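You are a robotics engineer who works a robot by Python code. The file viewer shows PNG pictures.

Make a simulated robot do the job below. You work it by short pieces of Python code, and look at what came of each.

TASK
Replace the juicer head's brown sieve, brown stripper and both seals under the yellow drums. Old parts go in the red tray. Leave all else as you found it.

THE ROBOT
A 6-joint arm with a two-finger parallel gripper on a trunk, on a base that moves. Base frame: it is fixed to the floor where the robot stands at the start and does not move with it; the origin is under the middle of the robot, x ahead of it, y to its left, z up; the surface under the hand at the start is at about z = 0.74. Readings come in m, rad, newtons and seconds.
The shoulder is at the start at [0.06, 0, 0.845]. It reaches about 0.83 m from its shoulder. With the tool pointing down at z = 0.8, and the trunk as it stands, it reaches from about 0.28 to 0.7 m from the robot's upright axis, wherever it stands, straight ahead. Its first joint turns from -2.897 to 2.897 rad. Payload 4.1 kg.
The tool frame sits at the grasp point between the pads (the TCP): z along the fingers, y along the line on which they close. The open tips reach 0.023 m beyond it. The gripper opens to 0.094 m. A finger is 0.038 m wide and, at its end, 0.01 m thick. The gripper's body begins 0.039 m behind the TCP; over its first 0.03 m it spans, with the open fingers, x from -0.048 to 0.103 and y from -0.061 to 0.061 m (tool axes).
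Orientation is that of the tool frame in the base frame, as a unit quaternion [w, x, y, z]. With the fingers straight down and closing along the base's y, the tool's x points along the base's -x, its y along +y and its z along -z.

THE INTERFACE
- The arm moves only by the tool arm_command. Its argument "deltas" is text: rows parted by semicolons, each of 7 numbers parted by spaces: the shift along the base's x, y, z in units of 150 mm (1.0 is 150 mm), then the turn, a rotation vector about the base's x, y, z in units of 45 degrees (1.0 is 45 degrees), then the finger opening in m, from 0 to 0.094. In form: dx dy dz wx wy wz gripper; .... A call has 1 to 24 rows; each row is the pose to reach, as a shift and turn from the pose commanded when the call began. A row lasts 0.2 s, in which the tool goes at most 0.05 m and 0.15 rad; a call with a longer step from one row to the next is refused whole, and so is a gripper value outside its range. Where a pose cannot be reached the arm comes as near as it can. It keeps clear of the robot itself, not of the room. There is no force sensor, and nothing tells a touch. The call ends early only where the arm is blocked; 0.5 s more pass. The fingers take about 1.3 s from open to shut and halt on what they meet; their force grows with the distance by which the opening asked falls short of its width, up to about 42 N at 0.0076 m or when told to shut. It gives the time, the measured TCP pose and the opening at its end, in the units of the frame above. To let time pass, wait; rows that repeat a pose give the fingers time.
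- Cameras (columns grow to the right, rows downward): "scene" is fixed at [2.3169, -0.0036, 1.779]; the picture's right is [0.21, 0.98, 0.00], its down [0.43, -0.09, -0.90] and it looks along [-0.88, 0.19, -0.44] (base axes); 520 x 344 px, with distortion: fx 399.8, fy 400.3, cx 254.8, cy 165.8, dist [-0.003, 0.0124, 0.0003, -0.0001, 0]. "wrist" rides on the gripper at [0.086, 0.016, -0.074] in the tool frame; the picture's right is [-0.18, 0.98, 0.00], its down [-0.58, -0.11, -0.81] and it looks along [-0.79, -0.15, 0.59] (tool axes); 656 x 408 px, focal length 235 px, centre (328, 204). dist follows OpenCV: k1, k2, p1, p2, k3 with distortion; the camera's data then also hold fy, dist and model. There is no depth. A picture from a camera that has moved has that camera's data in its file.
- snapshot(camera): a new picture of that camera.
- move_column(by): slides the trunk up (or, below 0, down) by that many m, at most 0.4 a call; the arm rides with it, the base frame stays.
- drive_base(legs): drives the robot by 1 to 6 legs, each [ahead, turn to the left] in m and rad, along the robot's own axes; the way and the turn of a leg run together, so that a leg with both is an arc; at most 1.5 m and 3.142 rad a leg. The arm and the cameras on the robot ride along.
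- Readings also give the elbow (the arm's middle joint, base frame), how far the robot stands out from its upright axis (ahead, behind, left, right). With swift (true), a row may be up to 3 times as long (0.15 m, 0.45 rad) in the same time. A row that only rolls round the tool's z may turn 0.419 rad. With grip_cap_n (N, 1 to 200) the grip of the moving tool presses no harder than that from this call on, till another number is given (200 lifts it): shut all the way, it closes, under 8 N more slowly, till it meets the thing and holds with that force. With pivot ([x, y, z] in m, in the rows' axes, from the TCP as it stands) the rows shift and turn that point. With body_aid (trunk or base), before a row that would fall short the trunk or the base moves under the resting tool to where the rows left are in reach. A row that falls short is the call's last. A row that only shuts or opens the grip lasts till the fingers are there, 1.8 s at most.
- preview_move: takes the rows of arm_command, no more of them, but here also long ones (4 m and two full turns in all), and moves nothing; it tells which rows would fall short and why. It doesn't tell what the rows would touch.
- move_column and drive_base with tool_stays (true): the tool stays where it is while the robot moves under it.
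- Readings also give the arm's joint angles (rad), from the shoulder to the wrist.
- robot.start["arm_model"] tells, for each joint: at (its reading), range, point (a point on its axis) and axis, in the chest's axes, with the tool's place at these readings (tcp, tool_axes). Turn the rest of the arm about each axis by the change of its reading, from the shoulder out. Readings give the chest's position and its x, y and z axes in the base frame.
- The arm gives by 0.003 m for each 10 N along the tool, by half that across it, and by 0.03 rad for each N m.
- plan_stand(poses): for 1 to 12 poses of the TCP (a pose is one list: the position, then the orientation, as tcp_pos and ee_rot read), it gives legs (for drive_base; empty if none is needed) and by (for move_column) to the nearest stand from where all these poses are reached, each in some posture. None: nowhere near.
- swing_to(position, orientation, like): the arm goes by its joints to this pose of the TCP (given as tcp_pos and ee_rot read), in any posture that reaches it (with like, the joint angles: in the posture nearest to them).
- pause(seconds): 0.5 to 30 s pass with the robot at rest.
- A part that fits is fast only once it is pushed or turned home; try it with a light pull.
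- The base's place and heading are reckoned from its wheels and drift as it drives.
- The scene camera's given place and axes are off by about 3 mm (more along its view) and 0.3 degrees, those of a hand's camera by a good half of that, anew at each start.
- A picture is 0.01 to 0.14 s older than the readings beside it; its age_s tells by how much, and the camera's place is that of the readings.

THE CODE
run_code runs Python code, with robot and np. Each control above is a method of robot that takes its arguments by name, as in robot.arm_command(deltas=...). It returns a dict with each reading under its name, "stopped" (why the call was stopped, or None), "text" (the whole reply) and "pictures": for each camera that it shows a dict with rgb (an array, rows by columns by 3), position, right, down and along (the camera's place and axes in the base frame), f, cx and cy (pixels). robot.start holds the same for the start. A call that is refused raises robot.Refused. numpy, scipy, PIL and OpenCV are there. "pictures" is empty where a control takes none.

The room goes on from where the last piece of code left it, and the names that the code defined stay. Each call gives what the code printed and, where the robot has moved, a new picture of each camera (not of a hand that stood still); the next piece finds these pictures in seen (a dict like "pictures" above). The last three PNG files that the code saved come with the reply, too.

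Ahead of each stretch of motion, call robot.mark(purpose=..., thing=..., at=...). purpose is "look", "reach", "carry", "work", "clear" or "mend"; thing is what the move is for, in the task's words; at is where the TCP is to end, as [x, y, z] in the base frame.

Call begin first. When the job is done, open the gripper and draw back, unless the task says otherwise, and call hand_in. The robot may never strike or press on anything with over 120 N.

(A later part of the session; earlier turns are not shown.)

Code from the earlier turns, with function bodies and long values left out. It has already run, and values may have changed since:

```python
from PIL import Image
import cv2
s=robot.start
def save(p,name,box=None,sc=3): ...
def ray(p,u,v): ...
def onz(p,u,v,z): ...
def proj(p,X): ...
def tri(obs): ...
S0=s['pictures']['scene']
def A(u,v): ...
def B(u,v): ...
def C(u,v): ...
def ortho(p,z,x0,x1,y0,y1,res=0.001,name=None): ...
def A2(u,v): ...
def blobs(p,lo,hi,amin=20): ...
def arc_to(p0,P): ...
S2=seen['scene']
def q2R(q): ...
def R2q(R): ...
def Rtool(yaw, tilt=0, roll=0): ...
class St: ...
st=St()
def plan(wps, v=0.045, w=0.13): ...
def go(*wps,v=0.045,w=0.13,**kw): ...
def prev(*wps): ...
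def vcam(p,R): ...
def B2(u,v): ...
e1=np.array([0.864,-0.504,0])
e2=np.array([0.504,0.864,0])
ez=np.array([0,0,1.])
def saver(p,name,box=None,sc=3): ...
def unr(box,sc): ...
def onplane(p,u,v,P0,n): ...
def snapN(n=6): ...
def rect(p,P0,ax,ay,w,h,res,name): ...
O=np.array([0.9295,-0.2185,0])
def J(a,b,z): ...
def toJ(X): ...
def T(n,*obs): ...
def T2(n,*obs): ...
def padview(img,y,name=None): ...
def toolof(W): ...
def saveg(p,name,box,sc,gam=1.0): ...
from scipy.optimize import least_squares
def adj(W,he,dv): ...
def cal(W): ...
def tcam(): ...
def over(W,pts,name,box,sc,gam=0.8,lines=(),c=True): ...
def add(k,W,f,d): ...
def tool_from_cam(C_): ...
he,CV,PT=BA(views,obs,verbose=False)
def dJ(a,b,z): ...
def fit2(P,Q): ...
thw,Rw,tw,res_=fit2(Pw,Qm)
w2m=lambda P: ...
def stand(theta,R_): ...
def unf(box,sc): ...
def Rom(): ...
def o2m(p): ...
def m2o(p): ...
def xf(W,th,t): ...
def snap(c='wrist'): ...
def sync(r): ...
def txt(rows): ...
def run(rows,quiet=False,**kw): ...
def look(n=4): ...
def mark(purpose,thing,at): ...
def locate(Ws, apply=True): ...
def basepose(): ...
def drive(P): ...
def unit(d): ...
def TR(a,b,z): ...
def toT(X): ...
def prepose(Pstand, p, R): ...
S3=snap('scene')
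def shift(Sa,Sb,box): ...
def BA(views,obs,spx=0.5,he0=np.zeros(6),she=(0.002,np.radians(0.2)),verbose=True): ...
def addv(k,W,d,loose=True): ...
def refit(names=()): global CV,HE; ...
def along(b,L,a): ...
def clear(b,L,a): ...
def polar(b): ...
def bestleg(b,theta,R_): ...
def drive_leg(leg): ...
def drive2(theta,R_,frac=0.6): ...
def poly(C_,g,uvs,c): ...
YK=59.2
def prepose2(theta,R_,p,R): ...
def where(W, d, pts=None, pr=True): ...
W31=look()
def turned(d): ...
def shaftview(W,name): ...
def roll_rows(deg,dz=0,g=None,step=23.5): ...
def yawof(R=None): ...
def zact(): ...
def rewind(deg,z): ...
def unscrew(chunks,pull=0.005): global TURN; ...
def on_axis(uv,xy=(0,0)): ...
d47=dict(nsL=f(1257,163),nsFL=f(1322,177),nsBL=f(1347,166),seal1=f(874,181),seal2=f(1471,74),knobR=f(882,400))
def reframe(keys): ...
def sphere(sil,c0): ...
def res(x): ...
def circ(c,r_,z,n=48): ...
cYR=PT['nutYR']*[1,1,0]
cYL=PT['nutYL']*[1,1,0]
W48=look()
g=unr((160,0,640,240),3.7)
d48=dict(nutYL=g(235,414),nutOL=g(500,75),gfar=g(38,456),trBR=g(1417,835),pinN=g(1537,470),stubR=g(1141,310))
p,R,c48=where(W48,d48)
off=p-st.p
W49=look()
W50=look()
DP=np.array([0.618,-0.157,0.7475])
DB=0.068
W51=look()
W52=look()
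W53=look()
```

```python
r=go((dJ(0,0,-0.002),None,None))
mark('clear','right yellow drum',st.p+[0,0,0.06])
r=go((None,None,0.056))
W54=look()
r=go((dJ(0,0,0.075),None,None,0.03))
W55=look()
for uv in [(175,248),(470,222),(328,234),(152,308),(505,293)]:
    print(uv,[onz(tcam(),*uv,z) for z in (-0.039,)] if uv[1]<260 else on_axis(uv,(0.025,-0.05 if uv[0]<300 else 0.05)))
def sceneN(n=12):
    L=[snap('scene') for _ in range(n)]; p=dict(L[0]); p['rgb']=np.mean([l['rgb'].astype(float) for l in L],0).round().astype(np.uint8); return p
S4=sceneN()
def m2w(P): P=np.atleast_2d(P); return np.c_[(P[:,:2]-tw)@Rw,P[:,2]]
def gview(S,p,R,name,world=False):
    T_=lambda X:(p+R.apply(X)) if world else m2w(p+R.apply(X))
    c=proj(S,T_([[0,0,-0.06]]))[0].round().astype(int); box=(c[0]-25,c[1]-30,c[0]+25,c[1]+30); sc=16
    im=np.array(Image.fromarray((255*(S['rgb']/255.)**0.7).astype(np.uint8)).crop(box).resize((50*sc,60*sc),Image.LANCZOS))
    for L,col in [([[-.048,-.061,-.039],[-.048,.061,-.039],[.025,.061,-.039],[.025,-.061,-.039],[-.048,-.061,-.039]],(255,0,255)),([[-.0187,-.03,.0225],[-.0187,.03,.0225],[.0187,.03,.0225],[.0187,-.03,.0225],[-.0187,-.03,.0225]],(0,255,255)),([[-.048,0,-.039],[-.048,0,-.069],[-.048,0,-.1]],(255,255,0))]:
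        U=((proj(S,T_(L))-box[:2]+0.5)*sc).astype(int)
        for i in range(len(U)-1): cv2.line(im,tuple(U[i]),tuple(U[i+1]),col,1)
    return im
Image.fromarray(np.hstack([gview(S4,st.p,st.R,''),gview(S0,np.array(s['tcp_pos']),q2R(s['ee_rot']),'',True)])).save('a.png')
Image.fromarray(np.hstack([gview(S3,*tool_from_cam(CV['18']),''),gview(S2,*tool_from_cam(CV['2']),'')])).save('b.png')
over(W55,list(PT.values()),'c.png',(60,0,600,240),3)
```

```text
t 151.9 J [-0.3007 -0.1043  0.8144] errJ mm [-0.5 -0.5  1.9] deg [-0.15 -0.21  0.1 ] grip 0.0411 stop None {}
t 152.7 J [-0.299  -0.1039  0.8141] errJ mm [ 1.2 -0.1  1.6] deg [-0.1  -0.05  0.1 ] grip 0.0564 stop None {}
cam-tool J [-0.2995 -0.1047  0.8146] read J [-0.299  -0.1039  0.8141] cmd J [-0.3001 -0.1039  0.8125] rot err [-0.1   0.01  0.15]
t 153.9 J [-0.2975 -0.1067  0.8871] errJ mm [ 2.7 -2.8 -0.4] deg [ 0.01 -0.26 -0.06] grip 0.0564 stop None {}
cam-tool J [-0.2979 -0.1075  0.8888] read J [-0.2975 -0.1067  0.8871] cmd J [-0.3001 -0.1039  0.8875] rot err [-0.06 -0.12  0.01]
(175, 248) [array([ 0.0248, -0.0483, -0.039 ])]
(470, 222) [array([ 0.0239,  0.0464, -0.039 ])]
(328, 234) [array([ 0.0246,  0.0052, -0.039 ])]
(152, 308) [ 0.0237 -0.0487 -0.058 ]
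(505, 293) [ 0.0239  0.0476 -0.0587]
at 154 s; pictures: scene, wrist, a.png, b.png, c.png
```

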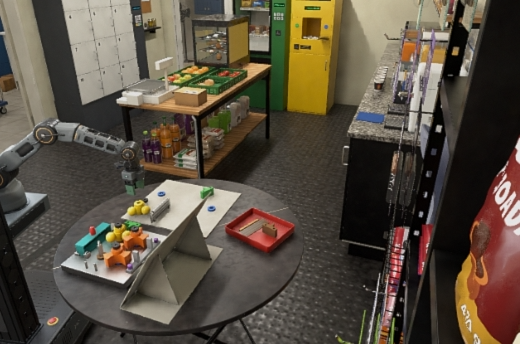

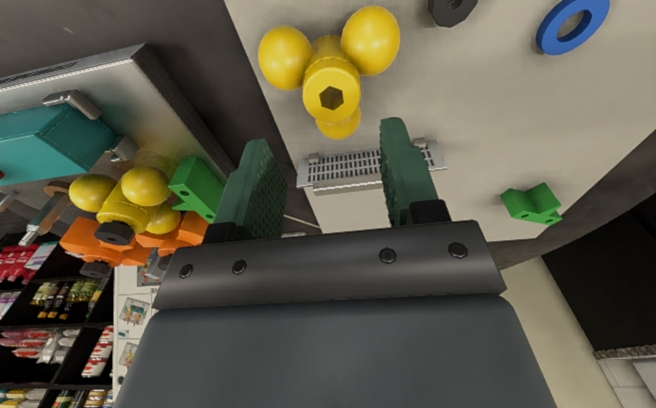

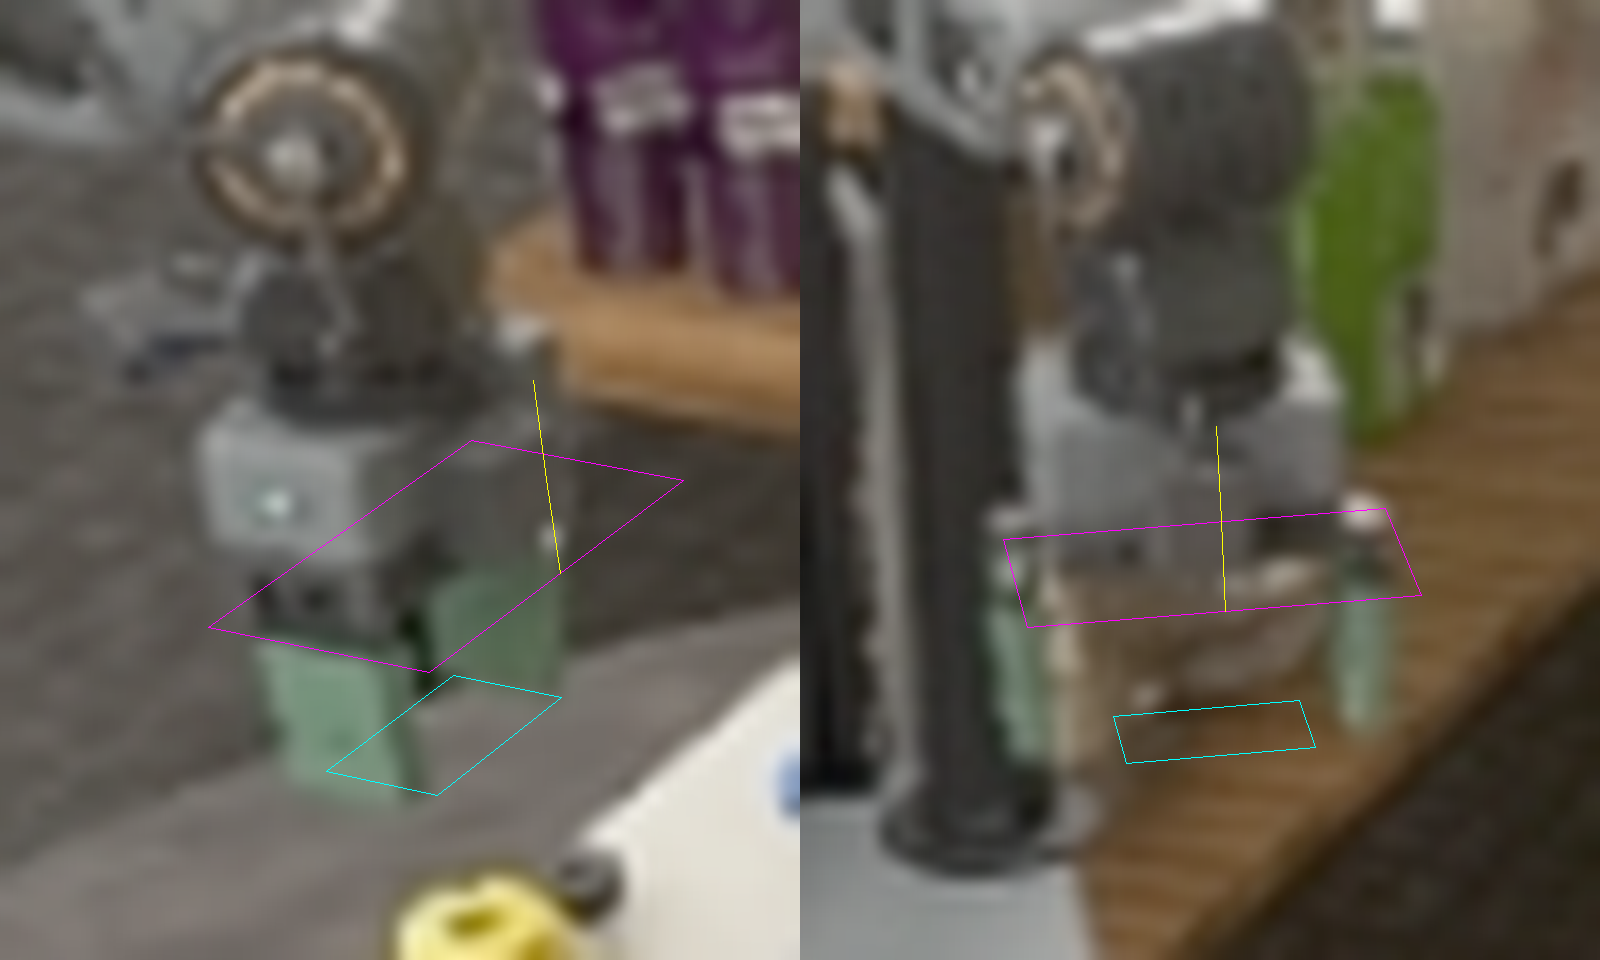

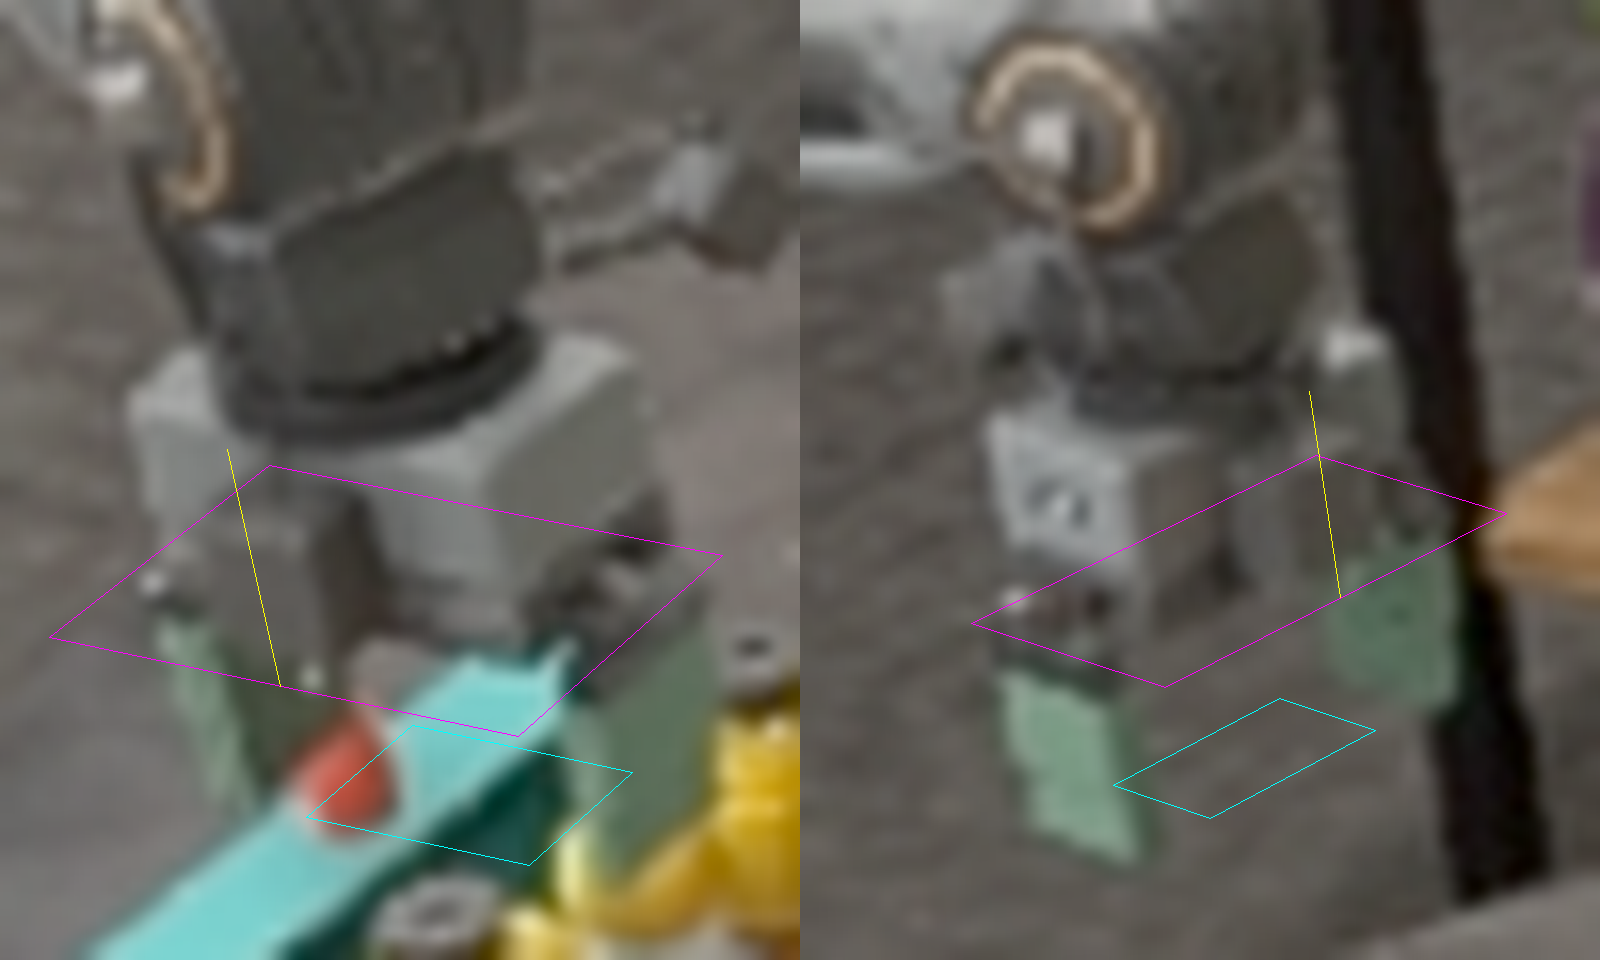

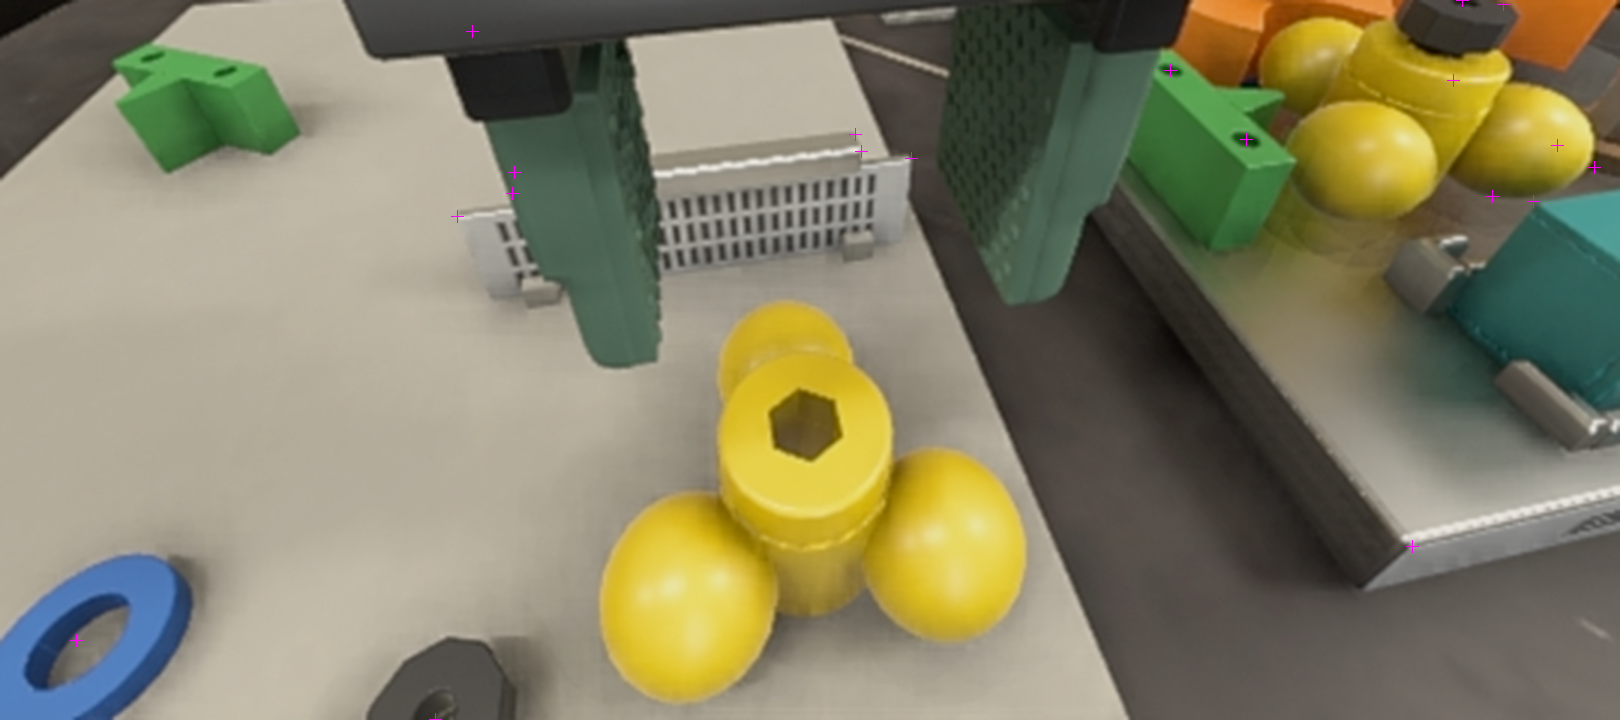

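```python
def boxpts(x0,x1,y0,y1,z0,z1,st_=0.003):
    xs=np.linspace(x0,x1,max(2,int((x1-x0)/st_)+1));ys=np.linspace(y0,y1,max(2,int((y1-y0)/st_)+1));zs=np.linspace(z0,z1,max(2,int((z1-z0)/st_)+1))
    G=np.stack(np.meshgrid(xs,ys,zs,indexing='ij'),-1); m=np.ones(G.shape[:3],bool); m[1:-1,1:-1,1:-1]=False; return G[m]
def cylpts(a,b,r_,z0,z1,t0=0,t1=360):
    return np.array([[a+q*np.cos(t),b+q*np.sin(t),z] for t in np.radians(np.arange(t0,t1+1,7.5)) for q,z in [(r_,z) for z in np.linspace(z0,z1,max(2,int((z1-z0)/0.004)))]+[(q,z1) for q in np.arange(0,r_,0.004)]])
def sphpts(a,b,z,r_): 
    d=np.random.RandomState(0).randn(400,3); return [a,b,z]+r_*d/np.linalg.norm(d,axis=1,keepdims=True)
ZP=0.7735; sR=toJ(cYR)[:2]; sL=toJ(cYL)[:2]
def ydrum(c): return np.vstack([cylpts(*c,0.0215,0.78,0.836),cylpts(*c,0.015,0.836,0.854)]+[sphpts(c[0]+0.036*np.cos(t),c[1]+0.036*np.sin(t),0.8045,0.0205) for t in np.radians([90,210,330])])
def odrum(c): return np.vstack([cylpts(*c,0.0215,0.78,0.836),cylpts(*c,0.015,0.836,0.854)]+[cylpts(*c,0.05,0.782,0.8225,t-22.5,t+22.5) for t in (90,210,330)])
def shaft(c): return np.vstack([cylpts(*c,0.0075,0.781,0.836),cylpts(*c,0.004,0.836,0.8515)])
OB=dict(trough=boxpts(-.0845,.0745,-.1305,-.091,ZP,.8235),spout=cylpts(-.0045,-.111,.01,.823,.854),guideR=boxpts(.06,.083,-.091,-.073,ZP,.791),guideL=boxpts(-.093,-.07,-.091,-.072,ZP,.791),
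 oR=odrum((0.0541,0.0496)),oL=odrum((-0.0617,0.0514)),pins=np.vstack([cylpts(.1257,.002,.0037,ZP,.804),cylpts(.1254,-.042,.0037,ZP,.804)]),
 green=np.vstack([boxpts(-.143,-.126,-.053,.017,ZP,.813),boxpts(-.126,-.114,-.025,-.011,ZP,.813),boxpts(-.114,-.102,-.021,-.015,ZP,.813)]),
 yL=ydrum(sL),yR=ydrum(sR),shR=shaft(sR),shL=shaft(sL),newstrip=boxpts(.117,.135,-.055,.015,ZP,.813))
def gboxes(w):
    h=w/2; B=dict(rail=(-.025,.025,-.048,.048,-.058,-.039),body=(-.029,.029,-.053,.053,-.1,-.058),block=(-.048,-.025,-.018,.018,-.09,-.039),flange=(-.038,.038,-.038,.038,-.14,-.1),wrist=(-.045,.045,-.045,.045,-.215,-.14),cam=(.06,.11,-.01,.04,-.11,-.06))
    for sg,n in((1,'+'),(-1,'-')):
        for nm,(xw,t_,z0,z1) in dict(tip=(.019,.010,.0,.023),fing=(.019,.0135,-.03,.0),car=(.023,.016,-.045,-.028)).items():
            y0,y1=sorted([sg*h,sg*(h+t_)]); B[nm+n]=(-xw,xw,y0,y1,z0,z1)
    return B
def clearance(p,R,w,names,top=3):
    out=[]
    for n in names:
        P=OB[n]; X=R.inv().apply(O+P[:,:1]*e1+P[:,1:2]*e2+P[:,2:]*ez-p)
        for k,b_ in gboxes(w).items():
            c=np.array([b_[0]+b_[1],b_[2]+b_[3],b_[4]+b_[5]])/2; hh=np.array([b_[1]-b_[0],b_[3]-b_[2],b_[5]-b_[4]])/2
            d=np.abs(X-c)-hh; sd=np.linalg.norm(np.maximum(d,0),axis=1)+np.minimum(d.max(1),0)
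            out.append((round(sd.min()*1000,1),n,k))
    return sorted(out)[:top]
CORNER=np.array([-0.0187,0,0.0225])
def sealpose(c,phi,t,zc,s_=0.002):
    # phi: where the hand's body is, seen from the seal (deg, J frame); camera on top
    R=Rtool(-30.25+phi,-t); back=unit(-30.25+phi)
    return np.r_[c[:2],zc]+s_*back-R.apply(CORNER),R
for nm,c,phis,names in (('R',cYR,(-70,-60,-50,-40,-30,-20,-10,0),['trough','spout','guideR','oR','pins','yL','shR']),('L',cYL,(200,210,220,230,240,250,270),['trough','spout','guideL','oL','green','yR','shL'])):
    for t in (39,42,45):
        for phi in phis:
            p,R=sealpose(c,phi,t,ZP+0.001); print(nm,t,phi,[(float(a_),b_,c_) for a_,b_,c_ in clearance(p,R,0.046,names)])
```

```text
R 39 -70 [(-11.4, 'trough', 'block'), (-2.3, 'trough', 'rail'), (1.7, 'trough', 'car-')]
R 39 -60 [(-6.4, 'trough', 'block'), (-3.2, 'trough', 'rail'), (-0.0, 'trough', 'car-')]
R 39 -50 [(-3.1, 'trough', 'rail'), (-0.7, 'trough', 'car-'), (3.2, 'shR', 'rail')]
R 39 -40 [(-3.6, 'trough', 'rail'), (0.3, 'trough', 'car-'), (3.2, 'shR', 'rail')]
R 39 -30 [(-3.3, 'trough', 'rail'), (2.2, 'trough', 'car-'), (3.2, 'shR', 'rail')]
R 39 -20 [(0.8, 'trough', 'rail'), (3.1, 'pins', 'block'), (3.2, 'shR', 'rail')]
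R 39 -10 [(3.0, 'guideR', 'fing-'), (3.2, 'shR', 'rail'), (4.2, 'pins', 'block')]
R 39 0 [(2.3, 'oR', 'car+'), (2.5, 'oR', 'rail'), (3.2, 'shR', 'rail')]
R 42 -70 [(-11.0, 'trough', 'block'), (-5.0, 'trough', 'rail'), (0.6, 'trough', 'car-')]
R 42 -60 [(-6.4, 'trough', 'block'), (-5.1, 'trough', 'rail'), (-1.4, 'trough', 'car-')]
R 42 -50 [(-5.2, 'trough', 'rail'), (-1.1, 'trough', 'car-'), (3.9, 'trough', 'body')]
R 42 -40 [(-5.2, 'trough', 'rail'), (-1.1, 'trough', 'car-'), (3.9, 'trough', 'body')]
R 42 -30 [(-4.8, 'trough', 'rail'), (2.1, 'trough', 'car-'), (5.1, 'pins', 'block')]
R 42 -20 [(-0.3, 'pins', 'block'), (0.8, 'trough', 'rail'), (2.4, 'guideR', 'fing-')]
R 42 -10 [(0.8, 'pins', 'block'), (2.8, 'guideR', 'fing-'), (6.3, 'guideR', 'tip-')]
R 42 0 [(0.2, 'pins', 'block'), (2.3, 'oR', 'car+'), (2.5, 'oR', 'rail')]
R 45 -70 [(-11.0, 'trough', 'block'), (-7.0, 'trough', 'rail'), (-1.2, 'trough', 'car-')]
R 45 -60 [(-7.0, 'trough', 'rail'), (-6.4, 'trough', 'block'), (-2.0, 'trough', 'car-')]
R 45 -50 [(-7.0, 'trough', 'rail'), (-2.8, 'trough', 'car-'), (0.6, 'trough', 'body')]
R 45 -40 [(-7.0, 'trough', 'rail'), (-1.2, 'trough', 'car-'), (0.6, 'trough', 'body')]
R 45 -30 [(-5.7, 'trough', 'rail'), (2.1, 'trough', 'car-'), (5.1, 'pins', 'block')]
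R 45 -20 [(-3.7, 'pins', 'block'), (0.8, 'trough', 'rail'), (1.1, 'guideR', 'fing-')]
R 45 -10 [(-2.7, 'pins', 'block'), (2.4, 'guideR', 'fing-'), (6.1, 'guideR', 'tip-')]
R 45 0 [(-3.3, 'pins', 'block'), (2.3, 'oR', 'car+'), (2.6, 'oR', 'rail')]
L 39 200 [(-5.6, 'green', 'block'), (-1.0, 'green', 'fing-'), (-0.9, 'green', 'car-')]
L 39 210 [(-4.0, 'green', 'fing-'), (-3.4, 'green', 'block'), (-3.3, 'trough', 'rail')]
L 39 220 [(-4.0, 'green', 'fing-'), (-3.5, 'trough', 'rail'), (-1.1, 'green', 'car-')]
L 39 230 [(-3.2, 'trough', 'rail'), (-0.2, 'green', 'fing-'), (0.3, 'trough', 'car+')]
L 39 240 [(-6.8, 'trough', 'block'), (-3.0, 'trough', 'rail'), (0.8, 'trough', 'car+')]
L 39 250 [(-11.2, 'trough', 'block'), (-1.0, 'trough', 'rail'), (2.9, 'trough', 'car+')]
L 39 270 [(-11.1, 'trough', 'block'), (-3.2, 'spout', 'body'), (3.2, 'shL', 'rail')]
L 42 200 [(-8.5, 'green', 'block'), (-3.6, 'green', 'fing-'), (-2.6, 'green', 'car-')]
L 42 210 [(-6.2, 'green', 'fing-'), (-6.0, 'green', 'block'), (-4.8, 'trough', 'rail')]
L 42 220 [(-5.1, 'trough', 'rail'), (-4.0, 'green', 'fing-'), (-1.2, 'green', 'car-')]
L 42 230 [(-5.2, 'trough', 'rail'), (-0.8, 'trough', 'car+'), (-0.2, 'green', 'fing-')]
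L 42 240 [(-6.8, 'trough', 'block'), (-5.3, 'trough', 'rail'), (-0.1, 'trough', 'car+')]
L 42 250 [(-11.2, 'trough', 'block'), (-3.7, 'trough', 'rail'), (1.2, 'trough', 'car+')]
L 42 270 [(-11.5, 'trough', 'block'), (-5.2, 'spout', 'body'), (3.5, 'green', 'fing-')]
L 45 200 [(-10.8, 'green', 'block'), (-4.1, 'green', 'car-'), (-4.0, 'green', 'fing-')]
L 45 210 [(-6.3, 'trough', 'rail'), (-6.2, 'green', 'fing-'), (-6.0, 'green', 'block')]
L 45 220 [(-6.7, 'trough', 'rail'), (-4.0, 'green', 'fing-'), (-1.1, 'green', 'car-')]
L 45 230 [(-7.0, 'trough', 'rail'), (-1.5, 'trough', 'car+'), (-0.2, 'green', 'fing-')]
L 45 240 [(-6.8, 'trough', 'block'), (-6.7, 'trough', 'rail'), (-1.8, 'trough', 'car+')]
L 45 250 [(-11.4, 'trough', 'block'), (-6.6, 'trough', 'rail'), (0.0, 'trough', 'car+')]
L 45 270 [(-11.5, 'trough', 'block'), (-5.3, 'spout', 'body'), (0.8, 'trough', 'rail')]
at 154 s; pictures: none, as the robot has not moved
```

```python
over(W51,[],'a.png',(290,20,370,90),14,gam=0.7)
over(W52,[],'b.png',(190,60,260,150),12,gam=0.7)
over(W48,[],'c.png',(300,115,365,175),14,gam=0.7)
for t in (36,39,42):
    for phi in (-20,-15,-10,-5,0,5,10):
        p,R=sealpose(cYL,phi,t,ZP+0.001); print('L',t,phi,[(float(a_),b_,c_) for a_,b_,c_ in clearance(p,R,0.044,['trough','spout','guideL','oL','oR','green','shR','shL'],4)])
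```

```text
L 36 -20 [(-0.0, 'shL', 'rail'), (0.3, 'spout', 'body'), (0.5, 'trough', 'rail'), (9.1, 'guideL', 'fing-')]
L 36 -15 [(-0.0, 'shL', 'rail'), (1.1, 'spout', 'body'), (2.8, 'trough', 'rail'), (10.1, 'trough', 'body')]
L 36 -10 [(-0.0, 'shL', 'rail'), (5.8, 'trough', 'rail'), (6.8, 'spout', 'body'), (8.5, 'oL', 'car+')]
L 36 -5 [(-0.0, 'shL', 'rail'), (5.3, 'oL', 'rail'), (6.3, 'oL', 'car+'), (8.5, 'oL', 'tip+')]
L 36 0 [(-0.0, 'shL', 'rail'), (2.8, 'oL', 'rail'), (3.8, 'oL', 'car+'), (6.3, 'oL', 'fing+')]
L 36 5 [(-0.2, 'oL', 'rail'), (-0.0, 'shL', 'rail'), (0.9, 'oL', 'car+'), (3.9, 'oL', 'fing+')]
L 36 10 [(-2.2, 'oL', 'car+'), (-1.1, 'oL', 'rail'), (-0.0, 'shL', 'rail'), (4.8, 'oL', 'fing+')]
L 39 -20 [(-3.5, 'spout', 'body'), (-0.5, 'trough', 'rail'), (3.3, 'shL', 'rail'), (7.1, 'trough', 'body')]
L 39 -15 [(0.3, 'spout', 'body'), (1.9, 'trough', 'rail'), (3.3, 'shL', 'rail'), (7.1, 'trough', 'body')]
L 39 -10 [(3.3, 'shL', 'rail'), (5.1, 'trough', 'rail'), (6.8, 'spout', 'body'), (7.2, 'trough', 'body')]
L 39 -5 [(3.3, 'shL', 'rail'), (5.6, 'oL', 'rail'), (6.3, 'oL', 'car+'), (7.7, 'trough', 'body')]
L 39 0 [(2.9, 'oL', 'rail'), (3.3, 'shL', 'rail'), (3.8, 'oL', 'car+'), (6.3, 'oL', 'fing+')]
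L 39 5 [(-0.7, 'oL', 'rail'), (0.9, 'oL', 'car+'), (3.3, 'shL', 'rail'), (3.4, 'oL', 'fing+')]
L 39 10 [(-2.2, 'oL', 'car+'), (-1.8, 'oL', 'rail'), (2.9, 'oL', 'fing+'), (3.3, 'shL', 'rail')]
L 42 -20 [(-6.0, 'spout', 'body'), (-1.5, 'trough', 'rail'), (4.0, 'trough', 'body'), (5.9, 'shR', 'flange')]
L 42 -15 [(0.3, 'spout', 'body'), (0.5, 'trough', 'rail'), (3.9, 'trough', 'body'), (7.0, 'shL', 'rail')]
L 42 -10 [(4.1, 'trough', 'body'), (4.2, 'trough', 'rail'), (6.8, 'spout', 'body'), (7.0, 'shL', 'rail')]
L 42 -5 [(4.8, 'trough', 'body'), (6.0, 'oL', 'rail'), (6.3, 'oL', 'car+'), (7.0, 'shL', 'rail')]
L 42 0 [(3.0, 'oL', 'rail'), (3.8, 'oL', 'car+'), (6.3, 'oL', 'fing+'), (7.0, 'shL', 'rail')]
L 42 5 [(-0.7, 'oL', 'rail'), (0.9, 'oL', 'car+'), (3.4, 'oL', 'fing+'), (7.0, 'shL', 'rail')]
L 42 10 [(-3.9, 'oL', 'rail'), (-2.2, 'oL', 'car+'), (0.5, 'oL', 'fing+'), (7.0, 'shL', 'rail')]
at 154 s; pictures: a.png, b.png, c.png
```

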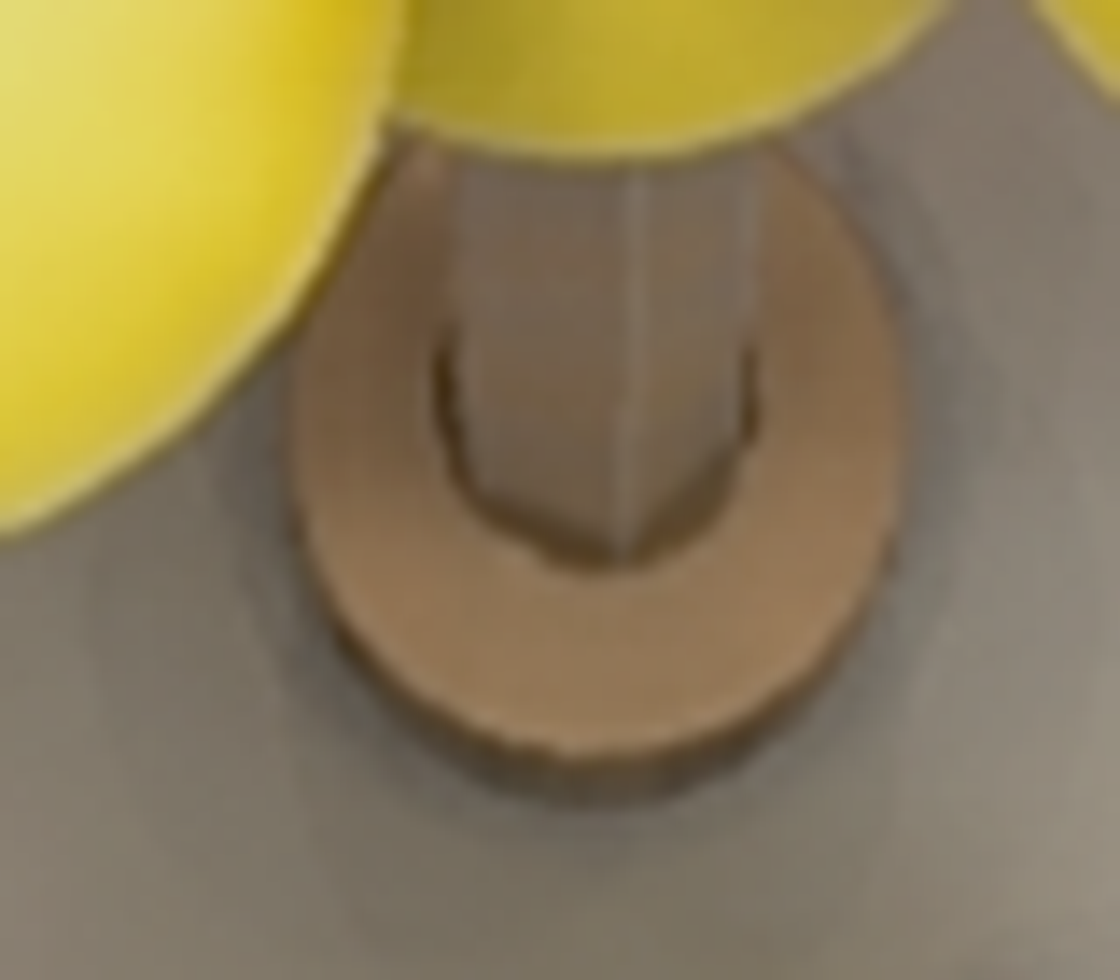

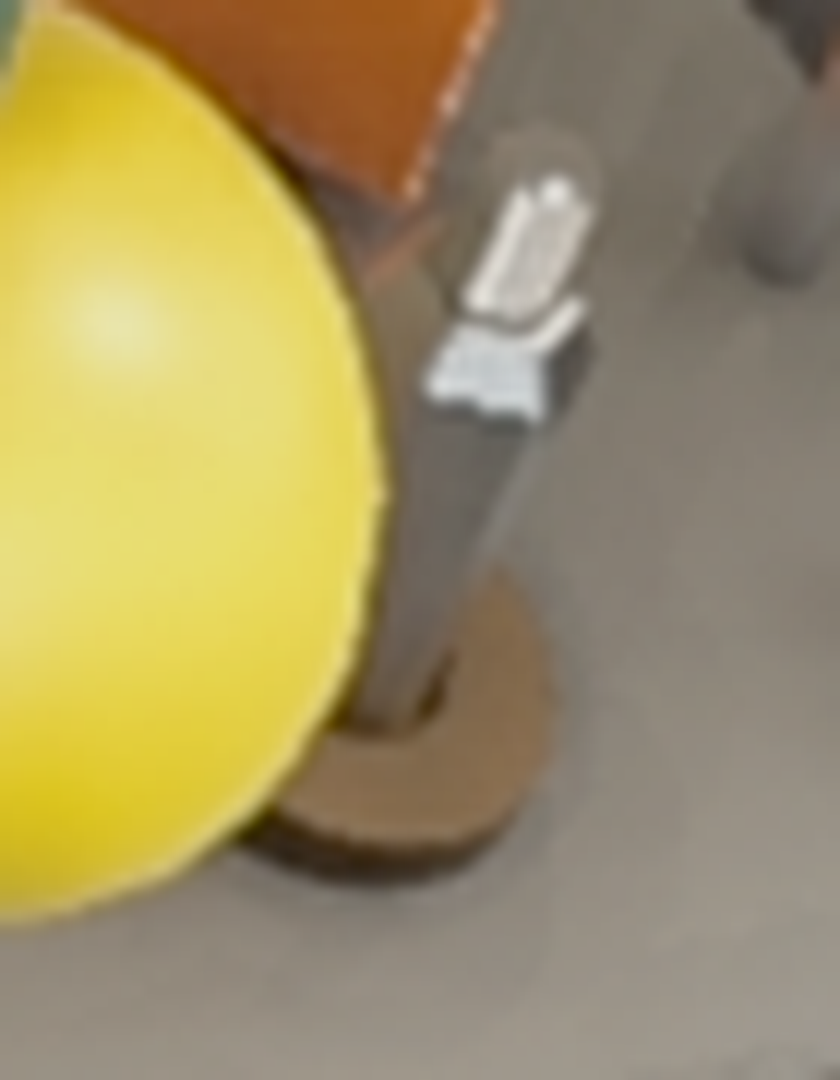

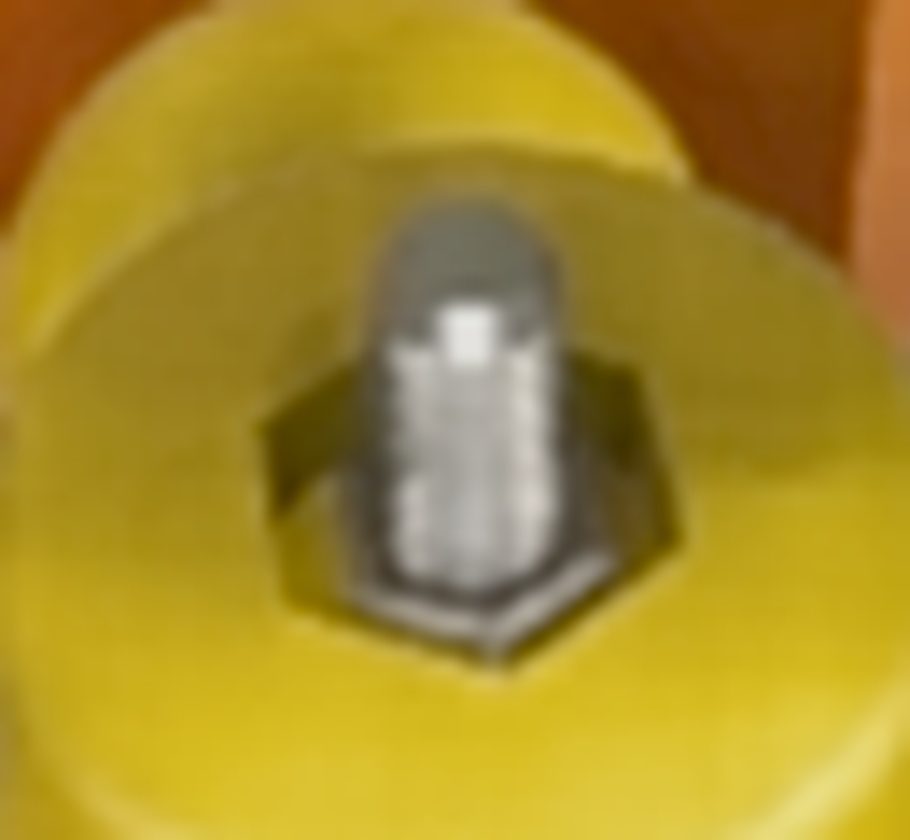

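```python
g51=unr((200,0,460,220),4); g52=unr((60,0,560,240),3.5)
PT['pinF']=np.r_[PT['bfar'][:2],PT['pinN'][2]]
_,_,c51=where(W51,dict(pinN=g51(889,570)))
_,_,c52=where(W52,dict(pinN=g52(1402,453),pinF=g52(1311,327),trBR=g52(1414,638),trBL=g52(716,796),nsR=g52(128,577),red=g52(1181,771)))
z51=unr((290,20,370,90),14); z52=unr((190,60,260,150),12); z48=unr((300,115,365,175),14)
top=[(c51,z51,[(293,400),(908,420),(600,755),(370,650),(830,650),(830,195)]),(c52,z52,[(553,690),(390,845),(510,790),(290,812)])]
bot=[(c51,z51,[(600,805),(720,778)]),(c52,z52,[(380,884),(470,860)])]
hole=[(c51,z51,[(432,390),(762,400),(600,573),(490,520),(720,515)])]
def res(x):
    c=x[:2]; o=[]
    for grp,z,r_ in((top,x[2],x[4]),(bot,x[3],x[4]),(hole,x[2],x[5])):
        for C_,g_,uvs in grp: o+=[np.linalg.norm(onz(C_,*g_(*uv),z)[:2]-c)-r_ for uv in uvs]
    return np.r_[o,(c-cYR[:2])*0.7]
so=least_squares(res,[*cYR[:2],0.78,0.774,0.018,0.009]); print(toJ(np.r_[so.x[:2],0]),so.x[2:],(so.fun*1000).round(1))
print('stub',*(lambda X,e:(toJ(X),e))(*tri([(c48,*z48(465,255)),(c52,*z52(553,160))])))
for t in (39,40,41):
    for phi in (-12,-9,-6):
        p,R=sealpose(cYR,phi,t,ZP+0.001); print('R',t,phi,[(float(a_),b_,c_) for a_,b_,c_ in clearance(p,R,0.044,['trough','spout','guideR','oR','pins','yL','shR'],5)])
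p,R=sealpose(cYR,-9,40,ZP+0.001); prev((p+[0,0,0.1],R),(p,R))
p,R=sealpose(cYL,-7,41,ZP+0.001); prev((p+[0,0,0.1],R),(p,R))
```

```text
true tool J [ 0.0531 -0.0315  0.9227] true-cmd mm [ 1.8 -0.7  0.7] rot [-0.08 -0.2   0.19] px [-0.  0.]
true tool J [-0.0588 -0.0588  0.9524] true-cmd mm [1.2 1.2 2.4] rot [-0.19 -0.12  0.38] px [-0.7  0.   1.5 -2.8 -0.3  0.1 -0.2  0.1  0.4  0.1  0.   0.3]
[ 0.0541 -0.0306  0.    ] [0.7806 0.773  0.0188 0.0099] [-0.3  0.1  0.1  0.2  0.4  0.2 -0.1  0.3 -1.  -0.1  0.1  0.1 -0.1 -0.2  0.2  0.2 -0.1 -0.4  0.   0.6  0.2]
stub [ 0.0536 -0.0313  0.8496] [0.3, 0.3]
R 39 -12 [(3.2, 'shR', 'rail'), (3.7, 'guideR', 'fing-'), (4.2, 'pins', 'block'), (7.0, 'guideR', 'tip-'), (7.1, 'trough', 'rail')]
R 39 -9 [(3.2, 'shR', 'rail'), (4.2, 'guideR', 'fing-'), (4.3, 'pins', 'block'), (7.6, 'guideR', 'tip-'), (7.7, 'oR', 'car+')]
R 39 -6 [(3.2, 'shR', 'rail'), (4.2, 'pins', 'block'), (4.7, 'guideR', 'fing-'), (6.0, 'oR', 'rail'), (6.3, 'oR', 'car+')]
R 40 -12 [(3.0, 'pins', 'block'), (3.6, 'guideR', 'fing-'), (4.4, 'shR', 'rail'), (6.9, 'guideR', 'tip-'), (7.2, 'trough', 'rail')]
R 40 -9 [(3.1, 'pins', 'block'), (4.1, 'guideR', 'fing-'), (4.4, 'shR', 'rail'), (7.6, 'guideR', 'tip-'), (7.7, 'oR', 'car+')]
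R 40 -6 [(3.1, 'pins', 'block'), (4.4, 'shR', 'rail'), (4.6, 'guideR', 'fing-'), (6.1, 'oR', 'rail'), (6.3, 'oR', 'car+')]
R 41 -12 [(1.9, 'pins', 'block'), (3.4, 'guideR', 'fing-'), (5.7, 'shR', 'rail'), (6.8, 'guideR', 'tip-'), (7.3, 'trough', 'rail')]
R 41 -9 [(2.0, 'pins', 'block'), (4.1, 'guideR', 'fing-'), (5.7, 'shR', 'rail'), (7.5, 'guideR', 'tip-'), (7.7, 'oR', 'car+')]
R 41 -6 [(1.9, 'pins', 'block'), (4.6, 'guideR', 'fing-'), (5.7, 'shR', 'rail'), (6.3, 'oR', 'car+'), (6.3, 'oR', 'rail')]
every row is in reach
every row is in reach
at 154 s; pictures: scene, wrist
```

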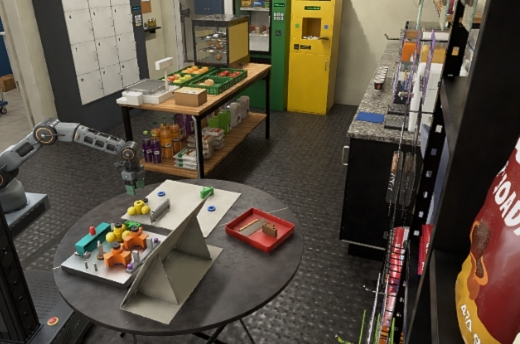

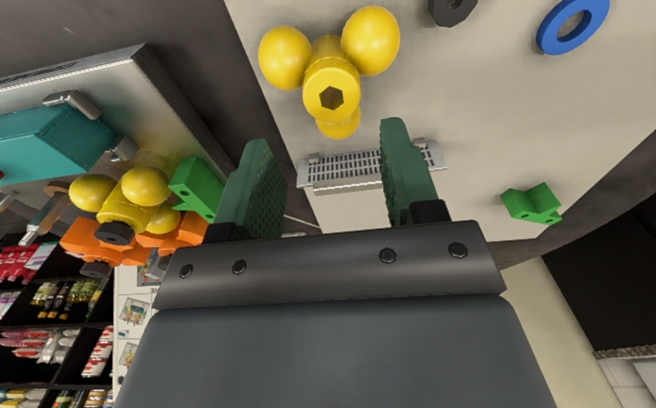

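```python
PT['stubR']=cYR+[0,0,0.8496]
nYL=PT['nutYL'].copy()
mark('reach','black knob of the left yellow drum',nYL+[0,0,0.0125])
r=go((nYL+[-0.04,0,0.058],Rtool(YK),0.046),(nYL+[0,0,0.05],None,None,0.04),(nYL+[0,0,0.033],None,None,0.017))
W56=look()
over(W56,list(PT.values()),'a.png',(60,0,560,240),3.6)
```

```text
t 155.9 J [-0.0604 -0.0322  0.887 ] errJ mm [ 1.9 -2.2  0.5] deg [-0.05 -0.15  0.04] grip 0.0465 stop None {}
cam-tool J [-0.0614 -0.0316  0.8889] read J [-0.0604 -0.0322  0.887 ] cmd J [-0.0622 -0.03    0.8865] rot err [ 0.03 -0.13  0.09]
at 156 s; pictures: scene, wrist, a.png
```

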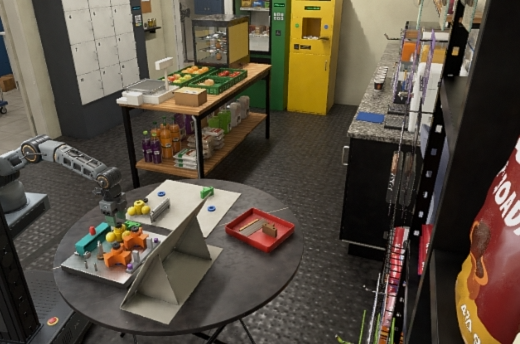

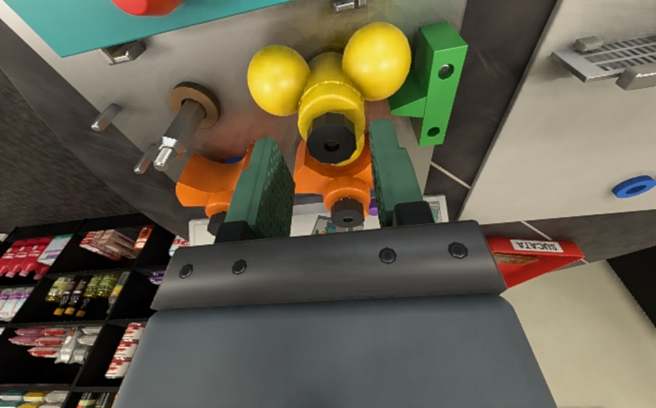

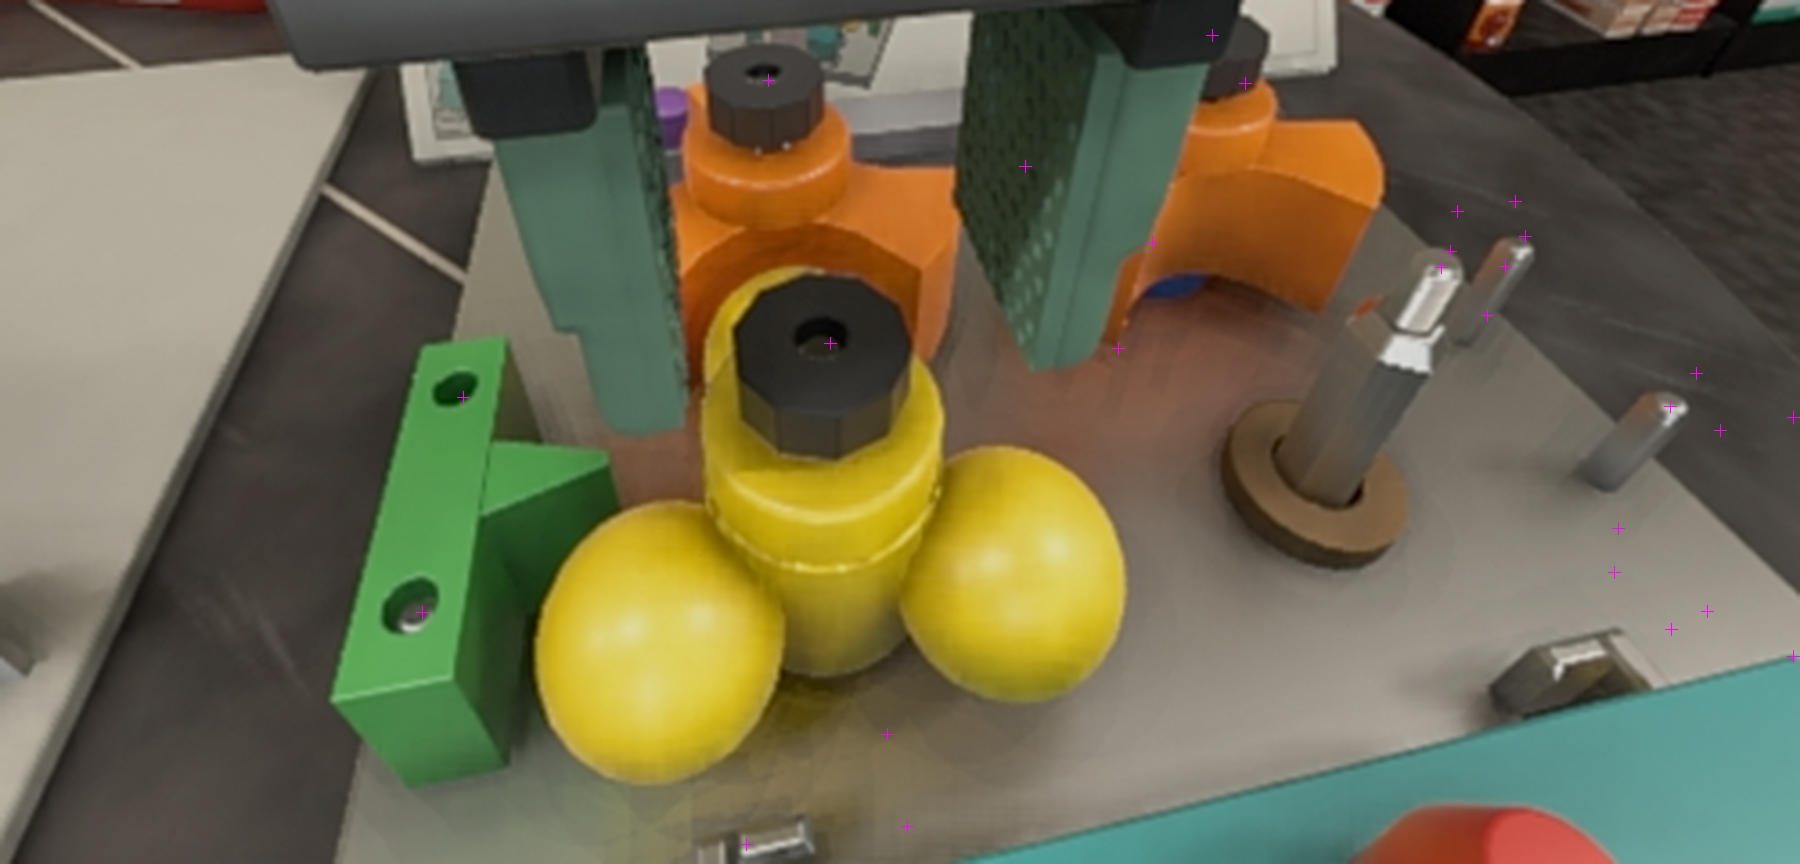

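```python
g=unr((60,0,560,240),3.6)
d56=dict(nutYL=g(821,337),nutOL=g(763,73),gfar=g(455,389),gnear=g(410,605),pinN=g(1669,403),pinF=g(1519,249),stubR=g(1438,263))
p,R,c56=where(W56,d56)
off=p-st.p
r=go((nYL+[0,0,0.0115]-off*[1,1,0],None,None,0.012),(None,None,0.0))
W57=look()
print(on_axis((0,0)) if False else '', st.r['joint angles'])
over(W57,[],'a.png',(270,110,390,210),6,gam=0.55)
Image.fromarray(np.hstack([np.array(Image.open('a.png')),np.array((over(W31,[],'b.png',(270,110,390,210),6,gam=0.55),Image.open('b.png'))[1])])).save('c.png')
```

```text
true tool J [-0.0599 -0.0319  0.8871] true-cmd mm [ 2.3 -1.9  0.6] rot [ 0.01 -0.06  0.28] px [ 0.1  0.3  0.2  0.  -0.  -0.4 -0.3  0.  -0.6 -0.   3.7 -3.5 -0.1  0.5]
t 157.6 J [-0.0632 -0.0294  0.8653] errJ mm [ 1.3 -1.2  0.3] deg [ 0.01 -0.26  0.04] grip 0.0286 stop None {}
cam-tool J [-0.063  -0.0311  0.8654] read J [-0.0632 -0.0294  0.8653] cmd J [-0.0646 -0.0282  0.865 ] rot err [-0.06 -0.15  0.07]
 [1.782, 0.96, 0.0, 0.965, -0.003, 1.215, -0.005]
at 158 s; pictures: scene, wrist, a.png, b.png, c.png
```

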